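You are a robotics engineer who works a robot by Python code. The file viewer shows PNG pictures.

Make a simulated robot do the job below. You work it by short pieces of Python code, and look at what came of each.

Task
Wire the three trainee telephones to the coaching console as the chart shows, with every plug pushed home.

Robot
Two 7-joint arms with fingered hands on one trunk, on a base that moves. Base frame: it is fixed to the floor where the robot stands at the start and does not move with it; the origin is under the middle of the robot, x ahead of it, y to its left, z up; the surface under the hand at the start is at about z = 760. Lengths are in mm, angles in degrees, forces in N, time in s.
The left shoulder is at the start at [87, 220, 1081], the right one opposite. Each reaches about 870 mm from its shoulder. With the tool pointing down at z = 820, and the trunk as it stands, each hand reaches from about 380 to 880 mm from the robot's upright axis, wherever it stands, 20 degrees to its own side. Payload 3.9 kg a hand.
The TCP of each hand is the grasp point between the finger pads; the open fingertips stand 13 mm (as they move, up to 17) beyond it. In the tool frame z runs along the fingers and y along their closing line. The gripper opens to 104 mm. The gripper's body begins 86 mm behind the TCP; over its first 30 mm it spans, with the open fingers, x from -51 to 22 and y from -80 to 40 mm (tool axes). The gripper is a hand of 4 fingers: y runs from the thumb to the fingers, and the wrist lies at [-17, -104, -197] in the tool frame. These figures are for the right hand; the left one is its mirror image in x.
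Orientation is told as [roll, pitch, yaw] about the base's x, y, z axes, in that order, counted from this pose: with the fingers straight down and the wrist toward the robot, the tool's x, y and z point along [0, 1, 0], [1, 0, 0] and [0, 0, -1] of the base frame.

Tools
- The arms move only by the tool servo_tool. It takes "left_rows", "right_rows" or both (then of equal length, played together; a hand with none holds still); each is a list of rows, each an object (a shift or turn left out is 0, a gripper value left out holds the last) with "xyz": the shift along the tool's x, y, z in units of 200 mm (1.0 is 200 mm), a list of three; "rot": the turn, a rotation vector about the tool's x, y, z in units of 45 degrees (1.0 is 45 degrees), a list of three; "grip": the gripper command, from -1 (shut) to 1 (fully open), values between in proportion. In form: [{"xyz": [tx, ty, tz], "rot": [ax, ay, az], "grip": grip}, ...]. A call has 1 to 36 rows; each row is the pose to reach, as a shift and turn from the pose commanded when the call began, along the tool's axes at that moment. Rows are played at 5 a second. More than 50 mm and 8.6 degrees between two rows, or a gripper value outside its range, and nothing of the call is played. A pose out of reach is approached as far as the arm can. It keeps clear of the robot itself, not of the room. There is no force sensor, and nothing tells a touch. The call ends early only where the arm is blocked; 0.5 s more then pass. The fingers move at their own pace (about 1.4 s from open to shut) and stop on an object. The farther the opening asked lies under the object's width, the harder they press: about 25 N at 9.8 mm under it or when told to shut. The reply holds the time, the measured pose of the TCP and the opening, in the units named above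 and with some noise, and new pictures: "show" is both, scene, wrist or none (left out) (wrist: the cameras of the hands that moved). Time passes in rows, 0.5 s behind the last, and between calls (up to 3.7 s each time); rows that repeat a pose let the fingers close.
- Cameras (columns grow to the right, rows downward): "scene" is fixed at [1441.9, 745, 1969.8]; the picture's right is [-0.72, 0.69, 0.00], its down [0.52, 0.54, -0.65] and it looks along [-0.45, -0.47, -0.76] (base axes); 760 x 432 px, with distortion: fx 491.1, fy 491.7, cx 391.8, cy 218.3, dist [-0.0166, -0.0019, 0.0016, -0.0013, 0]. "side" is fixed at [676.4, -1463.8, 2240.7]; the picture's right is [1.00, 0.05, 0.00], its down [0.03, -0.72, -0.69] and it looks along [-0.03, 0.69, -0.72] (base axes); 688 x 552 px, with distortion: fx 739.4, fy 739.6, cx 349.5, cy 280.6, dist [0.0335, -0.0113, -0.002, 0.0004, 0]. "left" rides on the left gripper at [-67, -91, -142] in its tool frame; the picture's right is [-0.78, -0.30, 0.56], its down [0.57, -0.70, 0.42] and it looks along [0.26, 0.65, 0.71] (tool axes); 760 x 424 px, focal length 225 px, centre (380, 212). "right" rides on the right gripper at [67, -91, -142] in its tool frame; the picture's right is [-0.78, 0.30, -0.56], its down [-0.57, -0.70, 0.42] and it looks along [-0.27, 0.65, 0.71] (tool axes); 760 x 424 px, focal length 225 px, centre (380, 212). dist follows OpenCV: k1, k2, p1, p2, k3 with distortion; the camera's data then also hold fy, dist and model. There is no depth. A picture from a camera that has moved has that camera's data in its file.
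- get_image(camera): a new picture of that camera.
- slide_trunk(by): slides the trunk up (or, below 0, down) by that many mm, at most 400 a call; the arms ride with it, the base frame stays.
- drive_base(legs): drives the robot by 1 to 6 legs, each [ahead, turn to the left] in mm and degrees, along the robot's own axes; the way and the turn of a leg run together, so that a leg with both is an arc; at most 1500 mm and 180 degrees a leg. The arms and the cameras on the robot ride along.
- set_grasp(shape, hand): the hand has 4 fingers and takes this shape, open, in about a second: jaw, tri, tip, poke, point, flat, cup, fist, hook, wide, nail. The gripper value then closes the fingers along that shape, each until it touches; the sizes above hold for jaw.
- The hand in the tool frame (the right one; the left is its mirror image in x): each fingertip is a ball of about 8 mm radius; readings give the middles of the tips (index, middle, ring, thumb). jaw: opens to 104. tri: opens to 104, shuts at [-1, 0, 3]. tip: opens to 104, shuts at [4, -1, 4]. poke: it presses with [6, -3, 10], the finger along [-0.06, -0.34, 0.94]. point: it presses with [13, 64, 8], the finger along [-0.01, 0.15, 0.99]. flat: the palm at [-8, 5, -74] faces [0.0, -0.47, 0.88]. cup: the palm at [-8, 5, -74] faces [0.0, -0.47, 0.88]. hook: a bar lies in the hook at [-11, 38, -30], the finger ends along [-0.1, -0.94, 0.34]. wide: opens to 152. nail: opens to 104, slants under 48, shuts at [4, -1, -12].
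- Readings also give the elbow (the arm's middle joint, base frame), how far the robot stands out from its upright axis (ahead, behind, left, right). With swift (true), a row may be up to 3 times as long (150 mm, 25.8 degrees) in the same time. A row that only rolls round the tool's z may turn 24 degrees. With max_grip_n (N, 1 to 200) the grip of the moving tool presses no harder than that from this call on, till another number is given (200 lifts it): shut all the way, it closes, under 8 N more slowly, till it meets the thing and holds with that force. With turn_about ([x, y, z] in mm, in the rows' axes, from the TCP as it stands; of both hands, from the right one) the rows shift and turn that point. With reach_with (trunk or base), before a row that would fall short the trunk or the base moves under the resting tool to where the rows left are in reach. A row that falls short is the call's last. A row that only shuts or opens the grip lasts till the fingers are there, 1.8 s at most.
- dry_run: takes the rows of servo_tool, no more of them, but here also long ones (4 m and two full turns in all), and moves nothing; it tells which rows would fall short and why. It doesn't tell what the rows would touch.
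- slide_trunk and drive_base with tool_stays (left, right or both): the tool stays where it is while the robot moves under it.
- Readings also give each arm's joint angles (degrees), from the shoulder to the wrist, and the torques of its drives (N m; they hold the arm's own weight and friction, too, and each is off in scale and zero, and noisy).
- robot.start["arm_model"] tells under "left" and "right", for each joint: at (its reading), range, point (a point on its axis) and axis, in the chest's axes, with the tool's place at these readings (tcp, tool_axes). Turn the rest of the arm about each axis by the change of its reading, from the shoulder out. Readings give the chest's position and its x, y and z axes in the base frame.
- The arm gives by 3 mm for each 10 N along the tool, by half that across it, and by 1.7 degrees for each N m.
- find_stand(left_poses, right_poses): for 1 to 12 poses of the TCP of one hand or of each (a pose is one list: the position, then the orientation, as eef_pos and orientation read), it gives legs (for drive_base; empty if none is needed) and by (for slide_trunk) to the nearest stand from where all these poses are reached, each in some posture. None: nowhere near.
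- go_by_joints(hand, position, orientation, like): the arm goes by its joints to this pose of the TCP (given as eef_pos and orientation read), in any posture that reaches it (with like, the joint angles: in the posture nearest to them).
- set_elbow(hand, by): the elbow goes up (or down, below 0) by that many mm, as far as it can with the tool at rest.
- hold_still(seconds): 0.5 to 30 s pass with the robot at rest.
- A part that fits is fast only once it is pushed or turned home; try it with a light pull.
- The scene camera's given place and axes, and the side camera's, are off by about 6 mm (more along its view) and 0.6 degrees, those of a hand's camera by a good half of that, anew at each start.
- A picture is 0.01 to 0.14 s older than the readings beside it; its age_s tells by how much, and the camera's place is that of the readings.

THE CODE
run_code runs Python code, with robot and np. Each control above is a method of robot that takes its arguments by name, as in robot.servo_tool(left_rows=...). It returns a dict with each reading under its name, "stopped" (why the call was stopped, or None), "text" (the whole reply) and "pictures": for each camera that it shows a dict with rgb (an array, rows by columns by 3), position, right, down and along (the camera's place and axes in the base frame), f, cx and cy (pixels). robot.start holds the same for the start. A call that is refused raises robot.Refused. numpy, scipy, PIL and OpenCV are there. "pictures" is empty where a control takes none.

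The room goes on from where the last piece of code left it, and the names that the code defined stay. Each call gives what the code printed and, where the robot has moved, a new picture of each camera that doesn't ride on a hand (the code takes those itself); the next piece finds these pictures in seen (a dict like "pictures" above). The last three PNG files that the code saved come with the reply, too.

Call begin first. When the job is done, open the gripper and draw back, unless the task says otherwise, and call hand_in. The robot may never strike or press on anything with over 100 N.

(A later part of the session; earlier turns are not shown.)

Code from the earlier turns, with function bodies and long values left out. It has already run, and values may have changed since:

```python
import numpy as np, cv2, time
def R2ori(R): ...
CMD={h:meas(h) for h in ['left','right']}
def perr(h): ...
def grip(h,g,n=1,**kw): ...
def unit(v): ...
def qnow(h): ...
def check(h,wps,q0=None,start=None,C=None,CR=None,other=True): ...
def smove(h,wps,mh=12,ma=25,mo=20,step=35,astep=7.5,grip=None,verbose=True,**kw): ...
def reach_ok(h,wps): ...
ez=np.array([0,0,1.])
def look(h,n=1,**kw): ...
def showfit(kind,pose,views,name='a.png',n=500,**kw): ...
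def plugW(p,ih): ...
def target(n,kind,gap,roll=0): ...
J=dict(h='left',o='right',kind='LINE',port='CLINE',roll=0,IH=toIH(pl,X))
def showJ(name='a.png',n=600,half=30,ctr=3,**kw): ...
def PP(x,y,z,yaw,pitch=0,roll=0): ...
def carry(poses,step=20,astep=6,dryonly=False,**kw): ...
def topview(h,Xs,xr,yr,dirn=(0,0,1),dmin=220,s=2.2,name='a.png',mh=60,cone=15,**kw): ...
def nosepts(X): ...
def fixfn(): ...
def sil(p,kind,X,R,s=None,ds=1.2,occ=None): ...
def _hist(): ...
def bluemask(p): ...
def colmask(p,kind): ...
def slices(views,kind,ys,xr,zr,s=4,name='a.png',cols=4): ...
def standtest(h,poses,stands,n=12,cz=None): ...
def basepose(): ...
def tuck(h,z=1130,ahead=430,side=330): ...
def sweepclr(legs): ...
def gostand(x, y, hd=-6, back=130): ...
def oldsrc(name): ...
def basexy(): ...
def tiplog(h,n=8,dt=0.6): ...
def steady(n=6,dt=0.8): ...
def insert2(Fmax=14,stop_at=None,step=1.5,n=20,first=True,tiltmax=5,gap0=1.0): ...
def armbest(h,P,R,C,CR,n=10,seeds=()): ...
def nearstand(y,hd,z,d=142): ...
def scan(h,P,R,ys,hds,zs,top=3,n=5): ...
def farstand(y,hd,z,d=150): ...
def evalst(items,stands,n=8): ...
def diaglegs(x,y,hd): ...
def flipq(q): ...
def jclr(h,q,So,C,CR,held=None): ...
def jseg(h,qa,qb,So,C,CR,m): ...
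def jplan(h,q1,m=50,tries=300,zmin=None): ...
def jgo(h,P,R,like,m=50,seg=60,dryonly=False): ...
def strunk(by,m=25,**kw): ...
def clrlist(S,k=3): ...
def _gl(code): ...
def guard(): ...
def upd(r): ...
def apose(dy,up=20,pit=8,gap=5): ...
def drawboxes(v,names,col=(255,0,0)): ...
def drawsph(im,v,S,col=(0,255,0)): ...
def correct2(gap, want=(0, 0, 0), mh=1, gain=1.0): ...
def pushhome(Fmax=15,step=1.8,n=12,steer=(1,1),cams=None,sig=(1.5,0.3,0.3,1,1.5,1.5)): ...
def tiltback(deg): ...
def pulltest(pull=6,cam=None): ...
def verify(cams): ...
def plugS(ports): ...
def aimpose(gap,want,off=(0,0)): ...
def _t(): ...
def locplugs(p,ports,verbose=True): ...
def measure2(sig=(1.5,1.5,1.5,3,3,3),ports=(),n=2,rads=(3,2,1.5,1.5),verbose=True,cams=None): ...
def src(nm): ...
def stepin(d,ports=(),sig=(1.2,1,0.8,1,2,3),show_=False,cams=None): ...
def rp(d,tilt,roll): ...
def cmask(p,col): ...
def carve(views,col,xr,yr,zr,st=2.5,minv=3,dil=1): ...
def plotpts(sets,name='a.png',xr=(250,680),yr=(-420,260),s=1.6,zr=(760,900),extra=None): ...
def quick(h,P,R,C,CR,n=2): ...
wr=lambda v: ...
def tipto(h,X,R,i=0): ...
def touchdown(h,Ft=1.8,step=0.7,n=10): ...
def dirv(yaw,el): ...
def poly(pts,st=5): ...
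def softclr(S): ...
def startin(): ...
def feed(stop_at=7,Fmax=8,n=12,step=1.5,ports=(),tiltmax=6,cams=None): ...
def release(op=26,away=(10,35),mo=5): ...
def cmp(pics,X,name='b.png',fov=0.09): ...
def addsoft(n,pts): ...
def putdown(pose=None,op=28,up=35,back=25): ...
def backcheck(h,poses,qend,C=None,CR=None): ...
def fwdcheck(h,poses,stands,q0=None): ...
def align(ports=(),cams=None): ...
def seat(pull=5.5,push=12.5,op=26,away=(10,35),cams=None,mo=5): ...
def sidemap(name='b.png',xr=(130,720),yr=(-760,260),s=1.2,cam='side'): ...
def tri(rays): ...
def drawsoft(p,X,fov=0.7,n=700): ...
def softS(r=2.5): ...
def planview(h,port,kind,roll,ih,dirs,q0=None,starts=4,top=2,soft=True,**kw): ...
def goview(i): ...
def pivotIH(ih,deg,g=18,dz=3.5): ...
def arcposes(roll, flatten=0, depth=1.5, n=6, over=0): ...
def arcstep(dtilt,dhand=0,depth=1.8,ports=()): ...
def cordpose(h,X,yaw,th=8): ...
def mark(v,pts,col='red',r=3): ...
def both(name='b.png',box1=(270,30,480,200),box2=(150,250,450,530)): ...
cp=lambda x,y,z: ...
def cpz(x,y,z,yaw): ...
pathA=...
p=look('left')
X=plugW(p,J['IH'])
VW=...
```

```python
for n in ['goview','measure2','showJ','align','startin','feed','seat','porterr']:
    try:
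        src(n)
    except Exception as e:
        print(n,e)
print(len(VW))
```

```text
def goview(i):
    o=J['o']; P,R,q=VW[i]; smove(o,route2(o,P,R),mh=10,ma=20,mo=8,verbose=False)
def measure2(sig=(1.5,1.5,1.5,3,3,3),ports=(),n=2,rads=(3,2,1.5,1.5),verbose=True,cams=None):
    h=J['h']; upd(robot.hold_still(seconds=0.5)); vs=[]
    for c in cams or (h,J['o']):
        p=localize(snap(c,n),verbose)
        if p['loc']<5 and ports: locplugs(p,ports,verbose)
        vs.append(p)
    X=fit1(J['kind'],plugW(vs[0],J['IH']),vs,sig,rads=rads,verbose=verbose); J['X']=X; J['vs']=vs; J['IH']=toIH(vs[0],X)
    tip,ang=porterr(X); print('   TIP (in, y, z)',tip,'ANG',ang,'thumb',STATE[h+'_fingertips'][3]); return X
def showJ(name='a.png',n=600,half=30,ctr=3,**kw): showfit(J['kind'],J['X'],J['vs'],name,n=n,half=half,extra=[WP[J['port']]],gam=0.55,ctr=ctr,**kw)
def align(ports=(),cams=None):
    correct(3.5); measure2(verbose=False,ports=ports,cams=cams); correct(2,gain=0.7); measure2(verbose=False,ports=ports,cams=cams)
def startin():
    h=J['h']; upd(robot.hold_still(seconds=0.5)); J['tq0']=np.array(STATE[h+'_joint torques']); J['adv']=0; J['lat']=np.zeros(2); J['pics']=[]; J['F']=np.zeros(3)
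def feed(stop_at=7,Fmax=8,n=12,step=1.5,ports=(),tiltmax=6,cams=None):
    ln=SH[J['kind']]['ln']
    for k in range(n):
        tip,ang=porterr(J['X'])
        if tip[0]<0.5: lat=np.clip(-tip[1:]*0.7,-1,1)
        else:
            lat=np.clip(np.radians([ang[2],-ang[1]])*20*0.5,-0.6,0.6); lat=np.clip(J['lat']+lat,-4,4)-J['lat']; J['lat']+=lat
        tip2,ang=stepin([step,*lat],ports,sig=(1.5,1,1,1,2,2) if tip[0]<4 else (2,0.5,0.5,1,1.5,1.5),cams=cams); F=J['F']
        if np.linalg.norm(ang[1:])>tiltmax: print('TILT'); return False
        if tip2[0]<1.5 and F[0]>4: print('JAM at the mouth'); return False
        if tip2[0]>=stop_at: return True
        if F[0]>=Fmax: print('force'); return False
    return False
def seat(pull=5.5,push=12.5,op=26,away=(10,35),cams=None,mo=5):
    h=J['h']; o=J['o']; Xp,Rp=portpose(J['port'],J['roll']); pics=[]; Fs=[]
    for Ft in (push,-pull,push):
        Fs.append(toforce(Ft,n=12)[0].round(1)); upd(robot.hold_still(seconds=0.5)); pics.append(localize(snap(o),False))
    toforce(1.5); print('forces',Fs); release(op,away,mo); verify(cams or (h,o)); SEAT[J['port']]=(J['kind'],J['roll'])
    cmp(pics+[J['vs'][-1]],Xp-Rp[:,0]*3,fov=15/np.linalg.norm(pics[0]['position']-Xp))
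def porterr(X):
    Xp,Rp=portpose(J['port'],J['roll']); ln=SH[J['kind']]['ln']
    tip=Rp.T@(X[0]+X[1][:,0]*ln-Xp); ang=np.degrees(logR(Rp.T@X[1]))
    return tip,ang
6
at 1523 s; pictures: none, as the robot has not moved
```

```python
print({k:J[k] for k in ('h','o','kind','port','roll')})
for i,v in enumerate(VW): print(i,np.round(v[0]),np.round(R2ori(v[1])))
goview(3)
measure2(sig=(2,2,2,6,8,6),rads=(6,5,4,3,2,1.5,1.5)); showJ()
```

```text
{'h': 'left', 'o': 'right', 'kind': 'LISTEN', 'port': 'ALISTEN', 'roll': 5}
0 [ 652.  -48. 1022.] [-92. -31. 128.]
1 [ 631.  -48. 1048.] [-92. -24. 120.]
2 [ 673.  -29. 1019.] [-82. -32. 116.]
3 [707. -33. 968.] [-64. -40.  96.]
4 [ 634.   -7. 1006.] [-50. -62. 109.]
5 [ 637.  -11. 1010.] [-42. -62.  95.]
loc 540 left {'A': 2, 'tA': 2, 'kA': 11} out 2 med 0.26 d [-0.05  0.49 -0.74  0.01 -0.   -0.07]
loc 541 right {'A': 9, 'B': 6} out 1 med 0.08 d [-0.13  0.26  0.25 -0.    0.03  0.06]
fit LISTEN [(540, 45, 83), (541, 77, 111)] dx [  0.63   1.09  -0.67 -12.41   1.53  -0.23] sd [0.08 0.15 0.12 1.42 0.35 0.53] {}
   TIP (in, y, z) [-19.17   1.44  -1.45] ANG [-12.42   1.64  -0.31] thumb [-0.1, -12.6, 3.8]
at 1530 s; pictures: scene, side, a.png
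```

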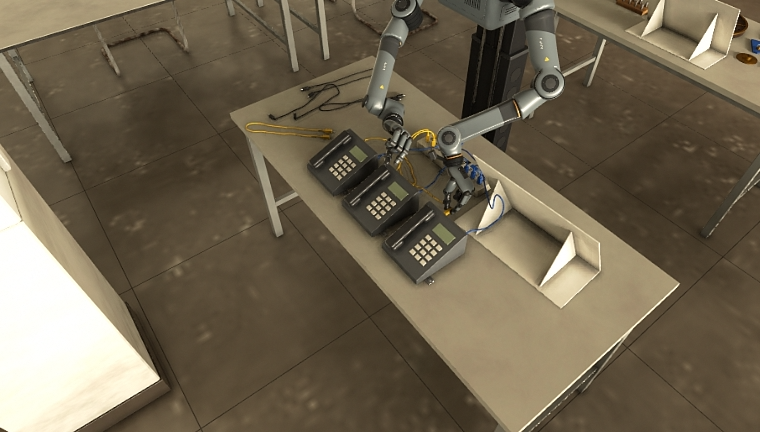

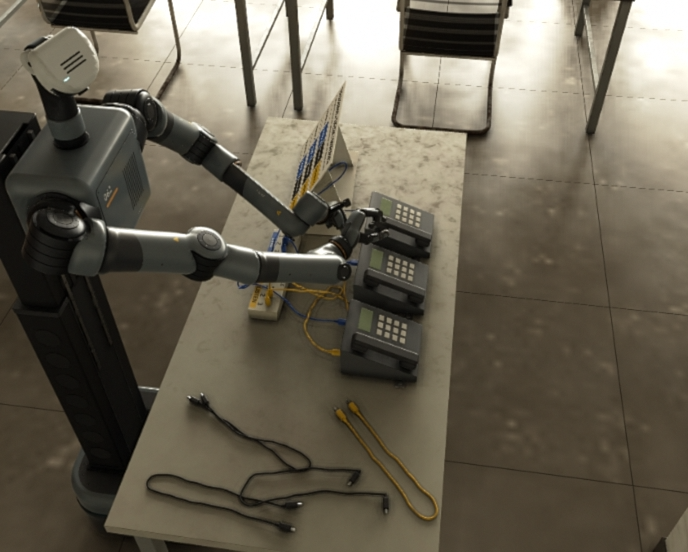

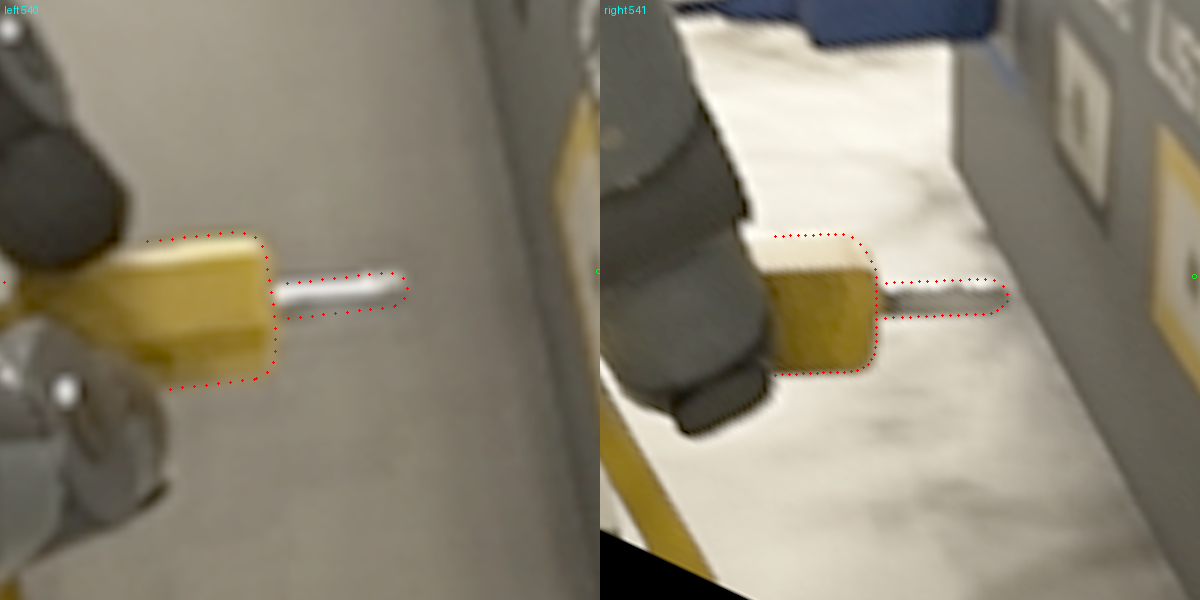

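```python
src('correct'); src('stepin'); src('release'); src('toforce'); src('verify')
```

```text
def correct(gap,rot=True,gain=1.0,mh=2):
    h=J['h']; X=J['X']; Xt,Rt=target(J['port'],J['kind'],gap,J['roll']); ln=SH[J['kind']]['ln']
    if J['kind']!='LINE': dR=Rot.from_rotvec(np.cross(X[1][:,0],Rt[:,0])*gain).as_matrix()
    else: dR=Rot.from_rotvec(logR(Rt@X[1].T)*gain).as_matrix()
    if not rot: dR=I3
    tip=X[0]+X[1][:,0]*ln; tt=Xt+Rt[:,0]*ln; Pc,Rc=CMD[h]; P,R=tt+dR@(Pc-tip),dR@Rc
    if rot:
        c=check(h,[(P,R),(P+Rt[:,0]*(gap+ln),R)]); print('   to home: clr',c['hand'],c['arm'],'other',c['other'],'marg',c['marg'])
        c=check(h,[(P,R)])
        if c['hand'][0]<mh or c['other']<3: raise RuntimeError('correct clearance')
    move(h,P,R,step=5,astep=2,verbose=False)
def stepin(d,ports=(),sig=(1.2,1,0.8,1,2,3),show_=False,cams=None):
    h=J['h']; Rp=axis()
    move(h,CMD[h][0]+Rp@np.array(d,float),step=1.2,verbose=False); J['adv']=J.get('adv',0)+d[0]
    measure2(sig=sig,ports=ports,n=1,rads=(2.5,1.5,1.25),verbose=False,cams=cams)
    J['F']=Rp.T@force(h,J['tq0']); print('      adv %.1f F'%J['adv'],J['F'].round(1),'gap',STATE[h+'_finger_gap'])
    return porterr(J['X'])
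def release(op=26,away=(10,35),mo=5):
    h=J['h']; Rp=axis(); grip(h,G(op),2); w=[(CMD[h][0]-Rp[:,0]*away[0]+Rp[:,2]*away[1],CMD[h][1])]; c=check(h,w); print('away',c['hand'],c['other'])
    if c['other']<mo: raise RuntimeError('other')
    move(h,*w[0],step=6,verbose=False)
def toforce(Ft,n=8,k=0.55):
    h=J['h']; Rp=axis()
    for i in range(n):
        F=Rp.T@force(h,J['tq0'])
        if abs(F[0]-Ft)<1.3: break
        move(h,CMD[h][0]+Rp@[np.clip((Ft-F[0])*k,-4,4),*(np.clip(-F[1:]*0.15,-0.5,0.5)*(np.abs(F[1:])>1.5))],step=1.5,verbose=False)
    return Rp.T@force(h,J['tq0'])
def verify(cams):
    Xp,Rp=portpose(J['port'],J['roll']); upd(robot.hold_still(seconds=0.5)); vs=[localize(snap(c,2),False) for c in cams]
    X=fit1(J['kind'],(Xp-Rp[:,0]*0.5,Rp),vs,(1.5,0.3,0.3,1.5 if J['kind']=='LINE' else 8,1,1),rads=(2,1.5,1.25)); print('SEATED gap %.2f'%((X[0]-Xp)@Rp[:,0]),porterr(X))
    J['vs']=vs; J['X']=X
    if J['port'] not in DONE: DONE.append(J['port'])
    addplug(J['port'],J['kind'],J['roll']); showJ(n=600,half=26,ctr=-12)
at 1530 s; pictures: none, as the robot has not moved
```

```python
align(); startin(); print(feed(6.5,8)); showJ()
```

```text
to home: clr (12.2, 8, 'phA') (75.3, 9, 'chart') other 35 marg 17
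   TIP (in, y, z) [-2.92  0.44  0.19] ANG [-6.71  1.09  3.21] thumb [-0.1, -12.6, 3.8]
   to home: clr (12.6, 0, 'phA') (71.3, 9, 'chart') other 38 marg 17
   TIP (in, y, z) [-1.87  0.3  -0.34] ANG [-4.77  0.58  1.98] thumb [-0.1, -12.6, 3.8]
   TIP (in, y, z) [-0.65 -0.25  0.1 ] ANG [-4.47  1.42  1.59] thumb [-0.1, -12.6, 3.8]
      adv 1.5 F [-0.   0.2 -0.2] gap 4.8
   TIP (in, y, z) [ 1.07 -0.19 -0.17] ANG [-4.22  0.62 -0.41] thumb [-0.1, -12.6, 3.8]
      adv 3.0 F [ 0.  -0.1  0.2] gap 4.8
   TIP (in, y, z) [1.82 0.37 0.13] ANG [-3.93  0.31  1.34] thumb [-0.1, -12.6, 3.8]
      adv 4.5 F [ 1.4 -0.5 -0.3] gap 4.8
   TIP (in, y, z) [3.27 0.79 0.05] ANG [-3.8   0.74 -0.69] thumb [0.0, -12.4, 2.9]
      adv 6.0 F [ 3.4  0.6 -1.2] gap 4.4
   TIP (in, y, z) [3.57 0.45 0.44] ANG [-3.83 -1.57 -1.42] thumb [0.0, -12.4, 2.9]
      adv 7.5 F [ 3.7 -0.6 -1.1] gap 5.0
   TIP (in, y, z) [4.28 0.31 0.35] ANG [-3.74 -1.51 -2.46] thumb [-0.3, -11.7, 2.7]
      adv 9.0 F [ 4.  -0.6 -0.5] gap 3.8
   TIP (in, y, z) [6.85 0.17 0.68] ANG [-3.75 -0.21 -1.82] thumb [-0.3, -11.7, 2.7]
      adv 10.5 F [ 2.9 -1.2 -0.1] gap 3.8
True
at 1542 s; pictures: scene, side, a.png
```

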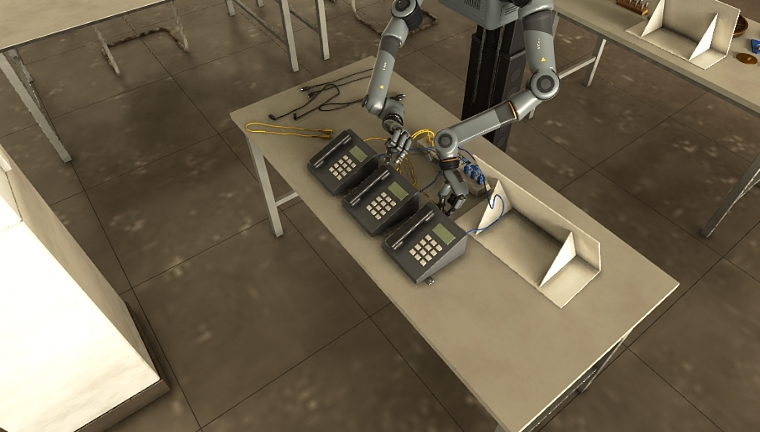

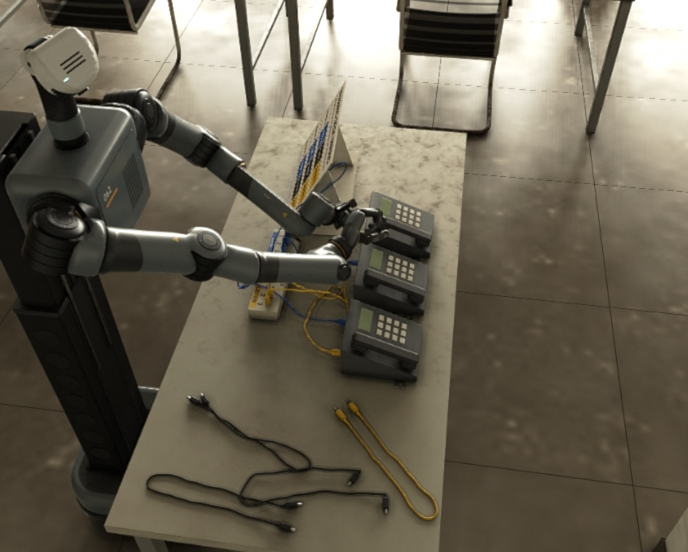

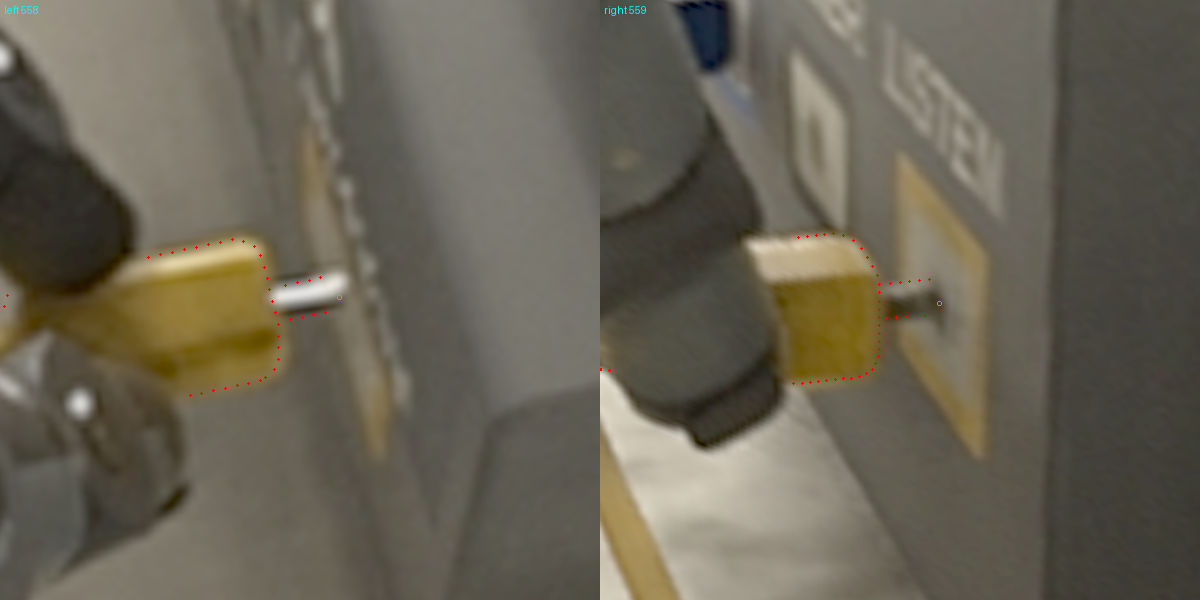

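```python
h='left'
grip(h,-1,2,max_grip_n=19); print(feed(13.2,14.5,n=11)); showJ()
```

```text
TIP (in, y, z) [7.38 0.34 0.66] ANG [-3.87  0.25 -1.01] thumb [-0.3, -11.7, 2.7]
      adv 12.0 F [ 5.1 -1.4  0.1] gap 4.6
   TIP (in, y, z) [8.13 0.37 1.01] ANG [-4.02 -0.62 -0.55] thumb [-0.3, -11.7, 2.7]
      adv 13.5 F [ 7.  -1.6 -0.6] gap 4.6
   TIP (in, y, z) [8.43 0.27 0.77] ANG [-4.22  0.52 -1.28] thumb [-0.3, -11.7, 2.7]
      adv 15.0 F [ 7.9 -1.3 -0.2] gap 4.6
   TIP (in, y, z) [8.92 0.32 0.41] ANG [-4.34  1.16 -1.33] thumb [-0.3, -11.7, 2.7]
      adv 16.5 F [10.3 -1.2 -1.3] gap 4.6
   TIP (in, y, z) [9.33 0.49 0.41] ANG [-4.37 -0.18 -0.93] thumb [-0.3, -11.7, 2.7]
      adv 18.0 F [10.5 -2.1 -0.9] gap 4.6
   TIP (in, y, z) [12.46 -0.01  0.92] ANG [-4.46 -0.83 -0.78] thumb [-0.3, -11.7, 2.7]
      adv 19.5 F [ 9.  -1.8 -0.5] gap 4.5
   TIP (in, y, z) [14.53 -0.29  1.17] ANG [-4.38 -1.26 -1.2 ] thumb [-0.3, -11.7, 2.7]
      adv 21.0 F [ 9.6 -1.8 -0.7] gap 4.5
True
at 1551 s; pictures: scene, side, a.png
```

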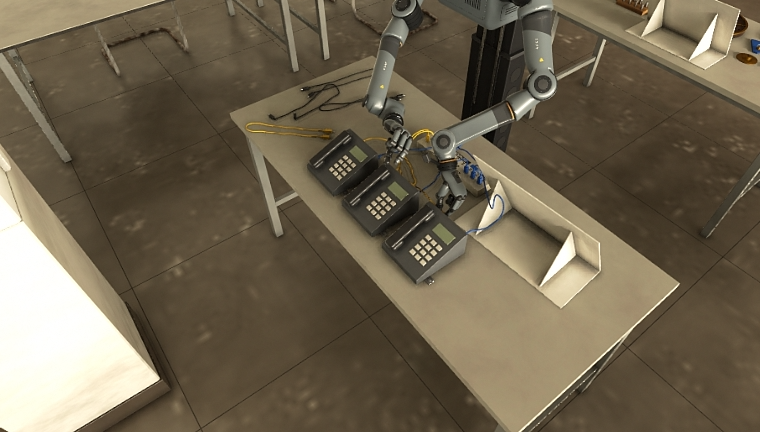

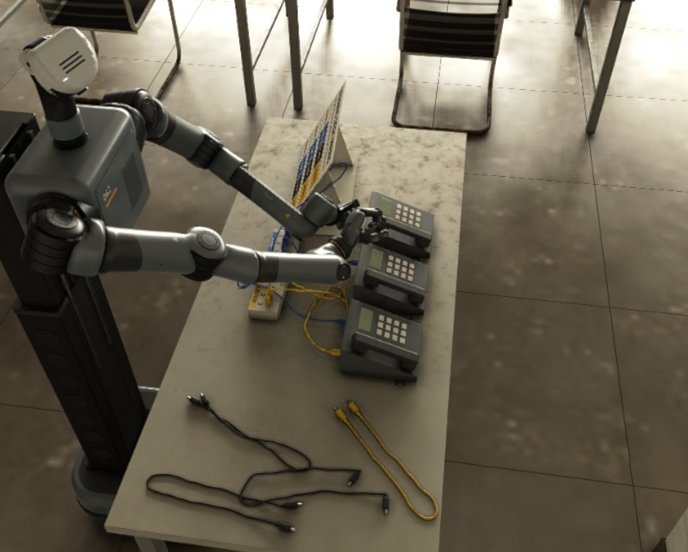

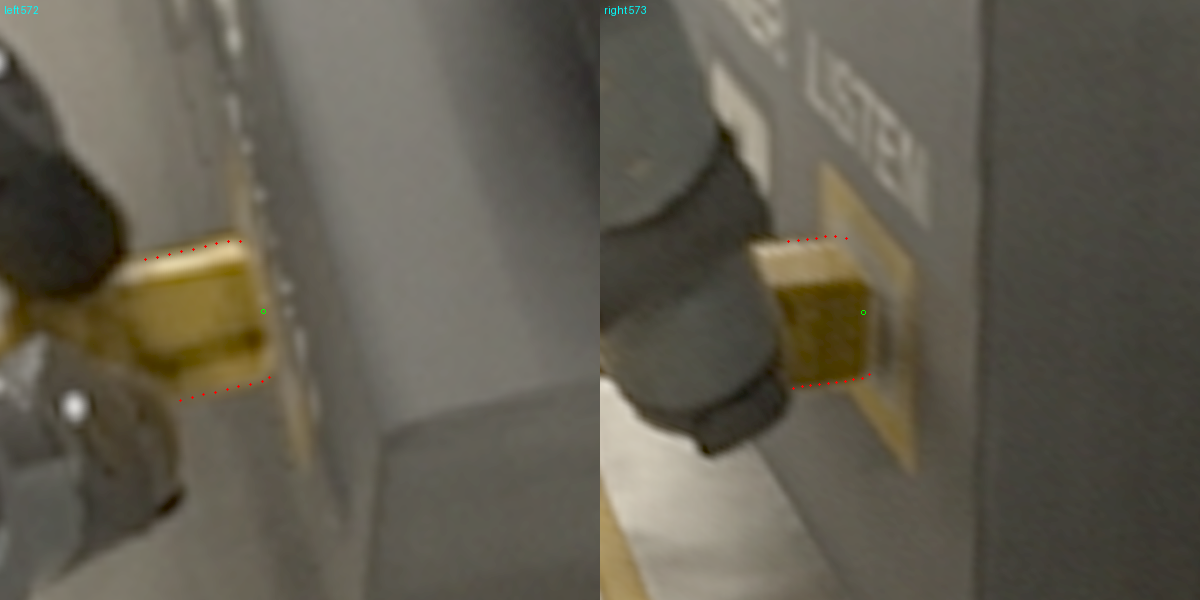

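```python
seat(away=(6,30))
```

```text
forces [np.float64(13.2), np.float64(-4.7), np.float64(12.5)]
away (14.2, 0, 'phA') 33
fit LISTEN [(577, 32, 33), (578, 79, 105)] dx [ 0.64 -0.13  0.49 -3.94 -0.2   0.3 ] sd [0.17 0.11 0.08 1.11 0.48 0.72] {}
SEATED gap 0.14 (array([13.94,  0.01,  0.58]), array([-3.94, -0.2 ,  0.3 ]))
at 1564 s; pictures: scene, side, a.png, b.png
```

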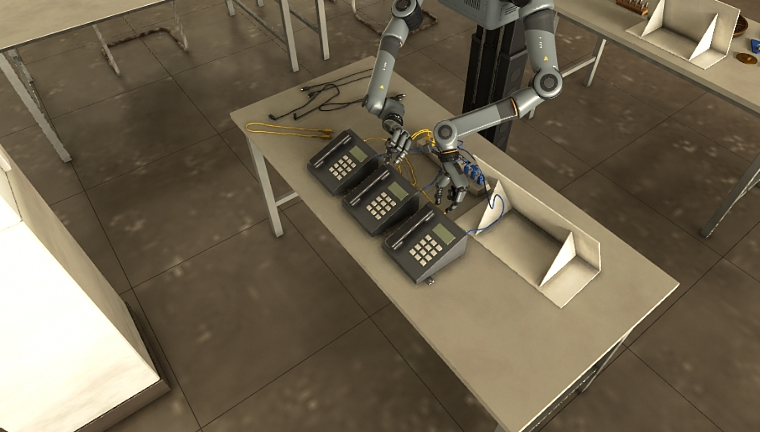

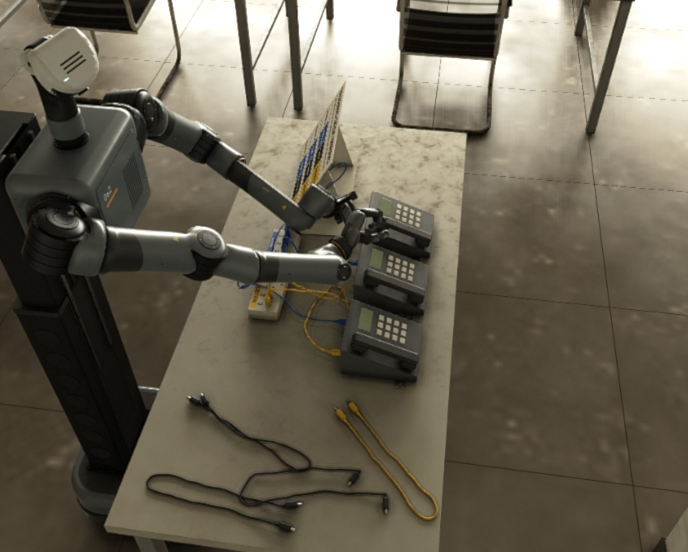

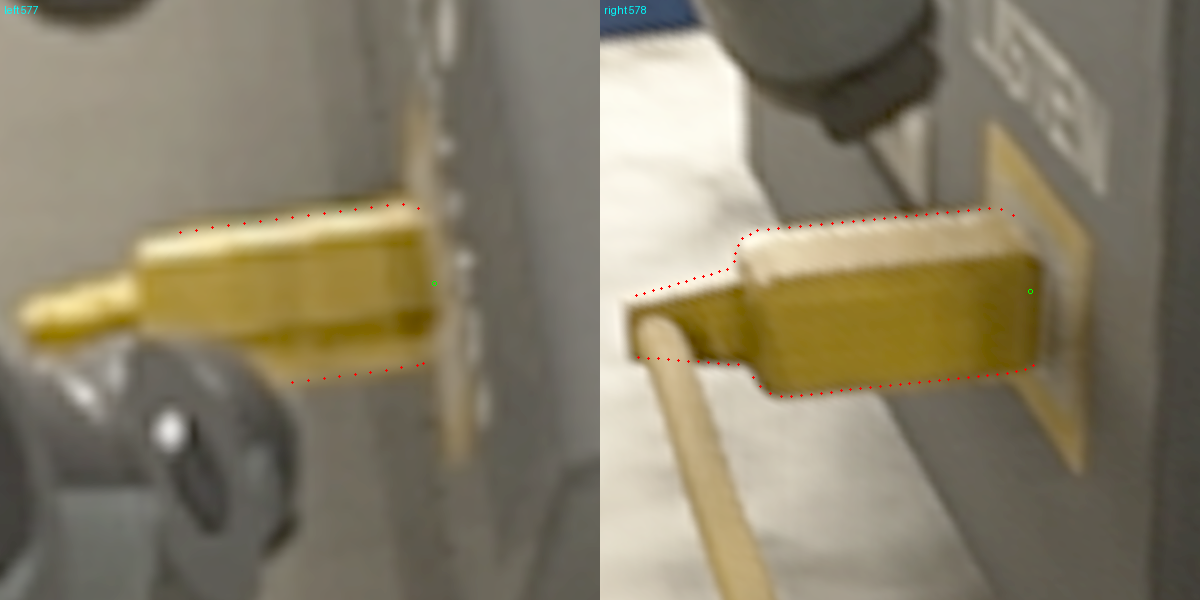

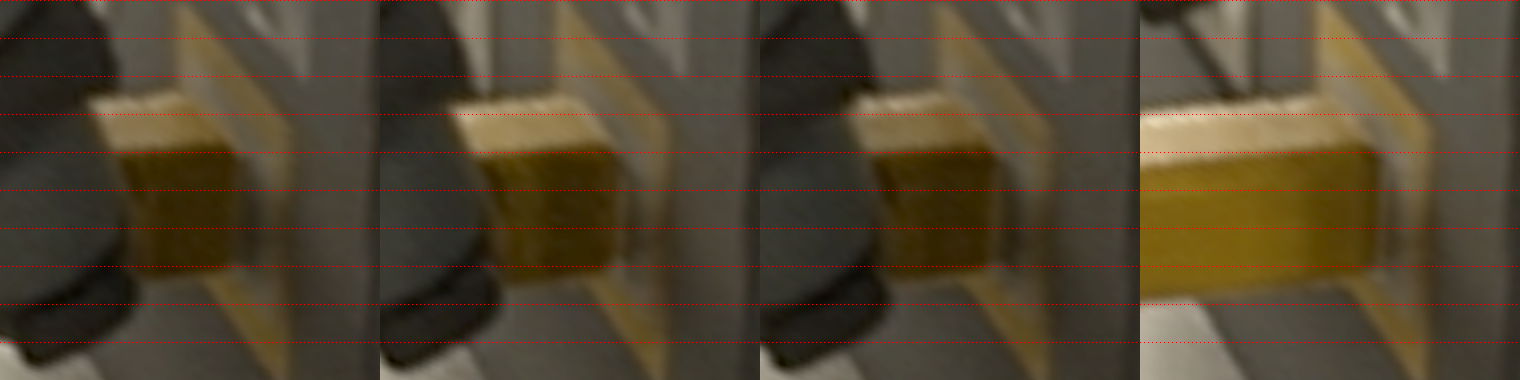

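```python
for n in ['check','smove','goto','route2','hover','relook','grasp','carry','planview','topview','oview','jgo','tuck','gostand','fwdcheck','quick','armbest','nearstand','lst']:
    try: src(n)
    except Exception as e: print(n,e)
```

```text
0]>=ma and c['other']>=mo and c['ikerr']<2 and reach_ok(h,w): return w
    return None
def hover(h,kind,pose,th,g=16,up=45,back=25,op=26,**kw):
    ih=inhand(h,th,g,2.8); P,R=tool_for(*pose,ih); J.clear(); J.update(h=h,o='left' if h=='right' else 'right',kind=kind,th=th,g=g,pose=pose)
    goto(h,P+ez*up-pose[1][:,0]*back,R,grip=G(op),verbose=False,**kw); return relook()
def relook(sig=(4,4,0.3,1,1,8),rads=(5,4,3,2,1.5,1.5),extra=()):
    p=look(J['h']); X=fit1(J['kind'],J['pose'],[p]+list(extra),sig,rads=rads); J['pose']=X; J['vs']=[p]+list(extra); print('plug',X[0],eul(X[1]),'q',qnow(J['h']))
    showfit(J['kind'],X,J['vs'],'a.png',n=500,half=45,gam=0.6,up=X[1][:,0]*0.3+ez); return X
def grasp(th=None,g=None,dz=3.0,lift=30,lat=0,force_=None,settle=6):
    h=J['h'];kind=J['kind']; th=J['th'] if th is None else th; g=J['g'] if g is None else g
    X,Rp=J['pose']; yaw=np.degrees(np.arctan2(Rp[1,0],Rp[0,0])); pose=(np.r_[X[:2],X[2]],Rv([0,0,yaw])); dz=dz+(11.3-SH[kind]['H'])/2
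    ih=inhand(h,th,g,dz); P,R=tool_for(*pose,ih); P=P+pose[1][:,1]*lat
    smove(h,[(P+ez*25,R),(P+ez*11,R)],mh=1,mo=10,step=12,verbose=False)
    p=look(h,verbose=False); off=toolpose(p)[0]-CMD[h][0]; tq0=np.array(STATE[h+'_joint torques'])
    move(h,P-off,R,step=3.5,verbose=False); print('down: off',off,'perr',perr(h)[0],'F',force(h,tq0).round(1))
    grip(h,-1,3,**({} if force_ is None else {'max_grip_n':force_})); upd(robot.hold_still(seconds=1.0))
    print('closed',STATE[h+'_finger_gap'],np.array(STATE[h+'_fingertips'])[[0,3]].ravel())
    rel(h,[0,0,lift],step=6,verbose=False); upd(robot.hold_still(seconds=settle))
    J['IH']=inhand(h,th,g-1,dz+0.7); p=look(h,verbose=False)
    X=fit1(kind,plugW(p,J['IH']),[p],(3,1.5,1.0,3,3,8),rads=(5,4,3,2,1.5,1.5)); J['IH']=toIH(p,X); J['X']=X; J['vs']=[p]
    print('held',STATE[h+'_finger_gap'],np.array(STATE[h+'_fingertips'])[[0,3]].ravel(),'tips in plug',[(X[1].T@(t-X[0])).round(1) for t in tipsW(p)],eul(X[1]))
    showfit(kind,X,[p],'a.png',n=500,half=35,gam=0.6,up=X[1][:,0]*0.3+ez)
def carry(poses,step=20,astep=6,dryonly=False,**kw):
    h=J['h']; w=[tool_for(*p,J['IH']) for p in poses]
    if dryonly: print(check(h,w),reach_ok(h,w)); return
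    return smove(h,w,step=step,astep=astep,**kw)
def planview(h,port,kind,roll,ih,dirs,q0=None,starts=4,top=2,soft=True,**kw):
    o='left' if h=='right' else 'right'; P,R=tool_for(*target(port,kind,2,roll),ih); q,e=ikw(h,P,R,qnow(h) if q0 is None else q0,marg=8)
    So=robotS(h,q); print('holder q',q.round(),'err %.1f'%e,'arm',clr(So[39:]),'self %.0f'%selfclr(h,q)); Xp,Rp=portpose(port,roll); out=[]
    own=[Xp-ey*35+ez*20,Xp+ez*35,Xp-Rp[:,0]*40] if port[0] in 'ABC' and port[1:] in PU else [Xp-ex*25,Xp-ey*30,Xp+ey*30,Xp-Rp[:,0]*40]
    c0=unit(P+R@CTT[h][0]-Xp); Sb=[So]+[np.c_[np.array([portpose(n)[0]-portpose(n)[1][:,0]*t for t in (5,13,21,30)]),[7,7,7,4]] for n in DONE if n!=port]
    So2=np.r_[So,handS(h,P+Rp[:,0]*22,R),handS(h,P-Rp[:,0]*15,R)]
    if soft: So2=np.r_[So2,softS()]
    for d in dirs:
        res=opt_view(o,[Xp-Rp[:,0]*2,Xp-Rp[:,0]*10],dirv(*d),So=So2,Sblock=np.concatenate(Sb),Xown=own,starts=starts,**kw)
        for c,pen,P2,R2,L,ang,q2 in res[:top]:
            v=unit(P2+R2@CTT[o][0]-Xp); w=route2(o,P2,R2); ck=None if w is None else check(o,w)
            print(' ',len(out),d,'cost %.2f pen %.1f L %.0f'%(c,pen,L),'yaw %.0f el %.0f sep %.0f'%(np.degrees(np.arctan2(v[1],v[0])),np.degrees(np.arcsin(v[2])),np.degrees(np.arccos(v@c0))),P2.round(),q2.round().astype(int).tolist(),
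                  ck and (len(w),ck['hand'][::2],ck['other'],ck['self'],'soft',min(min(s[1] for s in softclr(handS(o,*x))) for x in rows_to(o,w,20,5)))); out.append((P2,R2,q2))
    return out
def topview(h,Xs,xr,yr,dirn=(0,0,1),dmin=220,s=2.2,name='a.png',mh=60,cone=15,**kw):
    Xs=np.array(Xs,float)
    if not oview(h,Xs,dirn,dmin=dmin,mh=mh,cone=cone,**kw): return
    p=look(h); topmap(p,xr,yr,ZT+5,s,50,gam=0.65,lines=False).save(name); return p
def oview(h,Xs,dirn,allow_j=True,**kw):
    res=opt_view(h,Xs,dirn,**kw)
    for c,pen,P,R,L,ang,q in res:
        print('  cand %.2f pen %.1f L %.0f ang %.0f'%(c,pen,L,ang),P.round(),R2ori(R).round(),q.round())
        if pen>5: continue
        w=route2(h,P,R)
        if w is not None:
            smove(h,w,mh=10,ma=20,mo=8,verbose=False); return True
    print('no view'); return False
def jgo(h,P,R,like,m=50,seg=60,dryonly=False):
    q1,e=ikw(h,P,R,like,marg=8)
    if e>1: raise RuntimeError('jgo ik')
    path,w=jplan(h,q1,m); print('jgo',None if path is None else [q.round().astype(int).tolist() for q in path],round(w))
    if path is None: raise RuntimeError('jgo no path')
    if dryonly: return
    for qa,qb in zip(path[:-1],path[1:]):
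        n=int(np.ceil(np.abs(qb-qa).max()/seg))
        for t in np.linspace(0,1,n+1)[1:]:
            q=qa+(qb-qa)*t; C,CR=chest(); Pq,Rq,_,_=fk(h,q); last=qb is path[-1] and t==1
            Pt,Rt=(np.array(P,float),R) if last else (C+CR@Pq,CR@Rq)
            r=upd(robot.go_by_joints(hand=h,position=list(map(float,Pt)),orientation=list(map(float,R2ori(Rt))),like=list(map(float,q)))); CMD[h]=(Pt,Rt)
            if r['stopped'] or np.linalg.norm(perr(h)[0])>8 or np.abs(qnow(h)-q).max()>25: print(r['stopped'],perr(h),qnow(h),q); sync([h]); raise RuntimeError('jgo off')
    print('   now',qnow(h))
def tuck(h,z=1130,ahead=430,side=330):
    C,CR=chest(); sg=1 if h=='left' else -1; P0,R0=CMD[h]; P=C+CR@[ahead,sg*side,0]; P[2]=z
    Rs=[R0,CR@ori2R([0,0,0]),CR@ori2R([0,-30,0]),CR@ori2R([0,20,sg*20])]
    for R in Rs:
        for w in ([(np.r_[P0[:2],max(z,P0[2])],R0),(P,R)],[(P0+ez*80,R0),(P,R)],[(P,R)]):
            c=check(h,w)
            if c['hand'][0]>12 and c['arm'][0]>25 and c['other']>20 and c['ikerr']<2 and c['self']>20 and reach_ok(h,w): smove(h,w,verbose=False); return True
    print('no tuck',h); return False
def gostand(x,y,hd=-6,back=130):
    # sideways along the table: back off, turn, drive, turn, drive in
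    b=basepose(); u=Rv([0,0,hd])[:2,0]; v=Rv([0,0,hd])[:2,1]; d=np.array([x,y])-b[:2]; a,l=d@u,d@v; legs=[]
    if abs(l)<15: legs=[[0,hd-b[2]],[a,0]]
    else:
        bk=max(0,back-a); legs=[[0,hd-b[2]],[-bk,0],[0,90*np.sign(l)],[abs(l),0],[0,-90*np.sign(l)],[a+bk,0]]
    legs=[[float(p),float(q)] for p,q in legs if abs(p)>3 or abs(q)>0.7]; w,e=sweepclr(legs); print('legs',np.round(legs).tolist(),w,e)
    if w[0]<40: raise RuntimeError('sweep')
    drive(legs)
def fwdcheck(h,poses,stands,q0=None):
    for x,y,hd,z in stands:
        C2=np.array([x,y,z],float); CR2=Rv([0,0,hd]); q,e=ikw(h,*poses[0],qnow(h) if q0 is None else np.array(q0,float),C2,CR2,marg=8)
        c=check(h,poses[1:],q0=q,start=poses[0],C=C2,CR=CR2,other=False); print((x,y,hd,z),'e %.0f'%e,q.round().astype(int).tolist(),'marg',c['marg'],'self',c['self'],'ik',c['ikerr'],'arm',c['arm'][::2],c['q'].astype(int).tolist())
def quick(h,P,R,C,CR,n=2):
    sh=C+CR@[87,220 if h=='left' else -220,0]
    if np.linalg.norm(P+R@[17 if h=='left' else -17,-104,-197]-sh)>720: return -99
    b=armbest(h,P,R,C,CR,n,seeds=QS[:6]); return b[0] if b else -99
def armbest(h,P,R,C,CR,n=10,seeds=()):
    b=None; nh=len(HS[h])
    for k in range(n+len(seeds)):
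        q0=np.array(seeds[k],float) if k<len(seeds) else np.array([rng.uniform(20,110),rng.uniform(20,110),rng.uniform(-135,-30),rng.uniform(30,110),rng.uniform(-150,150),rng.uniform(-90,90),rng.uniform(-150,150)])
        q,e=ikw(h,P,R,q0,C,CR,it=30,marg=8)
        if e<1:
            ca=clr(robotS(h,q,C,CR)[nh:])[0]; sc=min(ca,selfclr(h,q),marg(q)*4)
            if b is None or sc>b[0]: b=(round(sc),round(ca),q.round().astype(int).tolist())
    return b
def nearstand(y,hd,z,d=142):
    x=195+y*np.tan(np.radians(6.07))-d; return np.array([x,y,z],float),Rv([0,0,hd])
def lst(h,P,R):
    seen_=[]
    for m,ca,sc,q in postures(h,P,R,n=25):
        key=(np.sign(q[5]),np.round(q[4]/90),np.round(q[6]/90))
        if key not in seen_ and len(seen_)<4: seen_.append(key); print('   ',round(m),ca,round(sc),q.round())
at 1564 s; pictures: none, as the robot has not moved
```

```python
src('smove'); src('check'); src('goto'); src('route2'); src('sidemap'); src('addsoft')
Pr,Rr=CMD['right']; w=[(Pr+np.array([-10,-60,50]),Rr),(Pr+np.array([-60,-250,110]),Rr)]; print(check('right',w),reach_ok('right',w))
Pl,Rl=CMD['left']; print(Pl,R2ori(Rl),Pr)
```

```text
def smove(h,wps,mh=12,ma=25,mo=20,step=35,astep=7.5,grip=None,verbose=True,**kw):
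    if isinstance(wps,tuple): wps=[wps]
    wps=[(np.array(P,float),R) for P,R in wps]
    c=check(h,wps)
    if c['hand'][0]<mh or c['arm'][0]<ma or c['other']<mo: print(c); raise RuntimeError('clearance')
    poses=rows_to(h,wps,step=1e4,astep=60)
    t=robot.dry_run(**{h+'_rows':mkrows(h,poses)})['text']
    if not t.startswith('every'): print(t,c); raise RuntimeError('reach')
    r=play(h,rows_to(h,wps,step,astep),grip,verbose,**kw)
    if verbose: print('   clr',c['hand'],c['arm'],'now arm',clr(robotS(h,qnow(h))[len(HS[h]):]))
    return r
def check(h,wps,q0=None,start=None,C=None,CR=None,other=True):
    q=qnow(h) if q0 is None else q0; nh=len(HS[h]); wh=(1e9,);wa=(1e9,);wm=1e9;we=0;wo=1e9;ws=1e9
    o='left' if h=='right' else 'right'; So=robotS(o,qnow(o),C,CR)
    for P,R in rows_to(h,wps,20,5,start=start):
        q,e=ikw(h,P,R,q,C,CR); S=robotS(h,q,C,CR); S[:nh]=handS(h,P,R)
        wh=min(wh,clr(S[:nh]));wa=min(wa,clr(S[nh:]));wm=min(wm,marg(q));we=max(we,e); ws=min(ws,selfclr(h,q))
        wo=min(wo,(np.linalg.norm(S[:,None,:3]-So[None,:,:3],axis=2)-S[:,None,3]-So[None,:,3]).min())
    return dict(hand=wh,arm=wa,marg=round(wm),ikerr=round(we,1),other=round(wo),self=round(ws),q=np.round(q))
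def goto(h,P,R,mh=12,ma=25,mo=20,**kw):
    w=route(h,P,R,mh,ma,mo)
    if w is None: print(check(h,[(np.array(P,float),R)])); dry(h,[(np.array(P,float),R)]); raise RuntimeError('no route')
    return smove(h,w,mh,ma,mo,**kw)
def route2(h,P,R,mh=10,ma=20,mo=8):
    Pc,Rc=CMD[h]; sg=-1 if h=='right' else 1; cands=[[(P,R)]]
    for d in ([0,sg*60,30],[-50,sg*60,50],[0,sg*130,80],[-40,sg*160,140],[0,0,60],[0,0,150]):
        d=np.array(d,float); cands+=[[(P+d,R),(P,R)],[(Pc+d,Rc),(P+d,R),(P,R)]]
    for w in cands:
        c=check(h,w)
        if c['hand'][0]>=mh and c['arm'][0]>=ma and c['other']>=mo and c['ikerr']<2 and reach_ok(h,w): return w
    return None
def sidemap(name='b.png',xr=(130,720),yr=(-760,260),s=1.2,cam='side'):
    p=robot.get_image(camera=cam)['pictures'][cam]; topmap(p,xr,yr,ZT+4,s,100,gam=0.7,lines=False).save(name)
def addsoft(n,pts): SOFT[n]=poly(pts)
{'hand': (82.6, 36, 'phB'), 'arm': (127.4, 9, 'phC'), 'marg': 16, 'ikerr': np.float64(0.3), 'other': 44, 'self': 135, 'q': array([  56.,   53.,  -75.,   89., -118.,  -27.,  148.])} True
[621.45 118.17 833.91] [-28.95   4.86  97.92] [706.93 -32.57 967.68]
at 1564 s; pictures: scene, side
```

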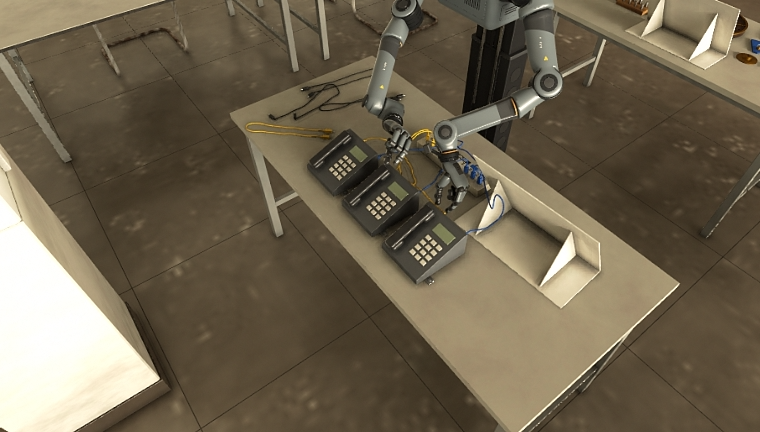

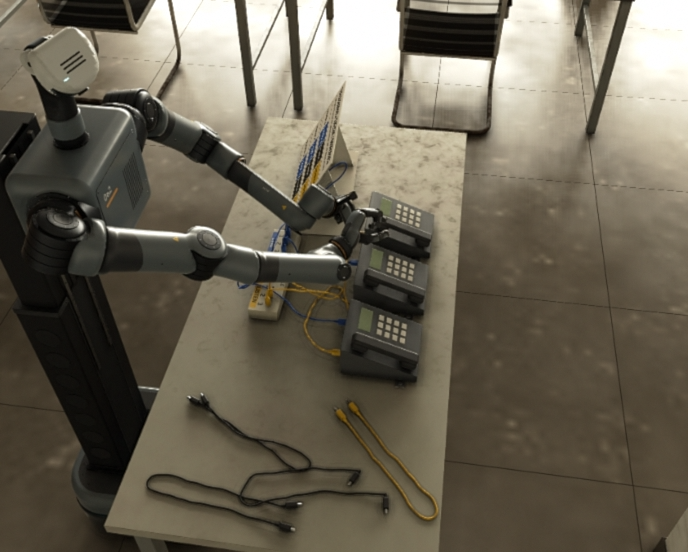

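```python
smove('right',[(Pr+np.array([-10,-60,50]),Rr),(Pr+np.array([-60,-350,110]),Rr)],verbose=False)
w=[(Pl+np.array([0,-25,40]),Rl),(Pl+np.array([0,-90,140]),Rl)]; print(check('left',w),reach_ok('left',w))
smove('left',w,mh=10,verbose=False)
p=topview('right',[(400,-160,790),(400,20,790),(630,-200,790),(640,30,790)],(300,700),(-340,200),dirn=unit(np.array([-0.05,-0.2,1])),dmin=240,s=2.2)
```

```text
{'hand': (16.4, 0, 'phA'), 'arm': (86.9, 9, 'chart'), 'marg': 9, 'ikerr': np.float64(0.0), 'other': 237, 'self': 199, 'q': array([  19.,   43.,  -34.,  106.,    5., -106.,  148.])} True
  cand 5.05 pen 0.0 L 289 ang 17 [ 580. -127.  909.] [ 6. -9. 63.] [ 55.  15. -65.  57. -91.  36. 146.]
  cand 5.14 pen 0.0 L 271 ang 24 [561. -92. 926.] [-36.   4. 108.] [ 78.  17. -98.  68. -78.  16. 110.]
loc 579 right {'con': 18, 'B': 22, 'C': 1} out 2 med 0.11 d [ 0.01 -0.53 -0.21  0.01 -0.02 -0.05]
at 1572 s; pictures: scene, side, a.png
```

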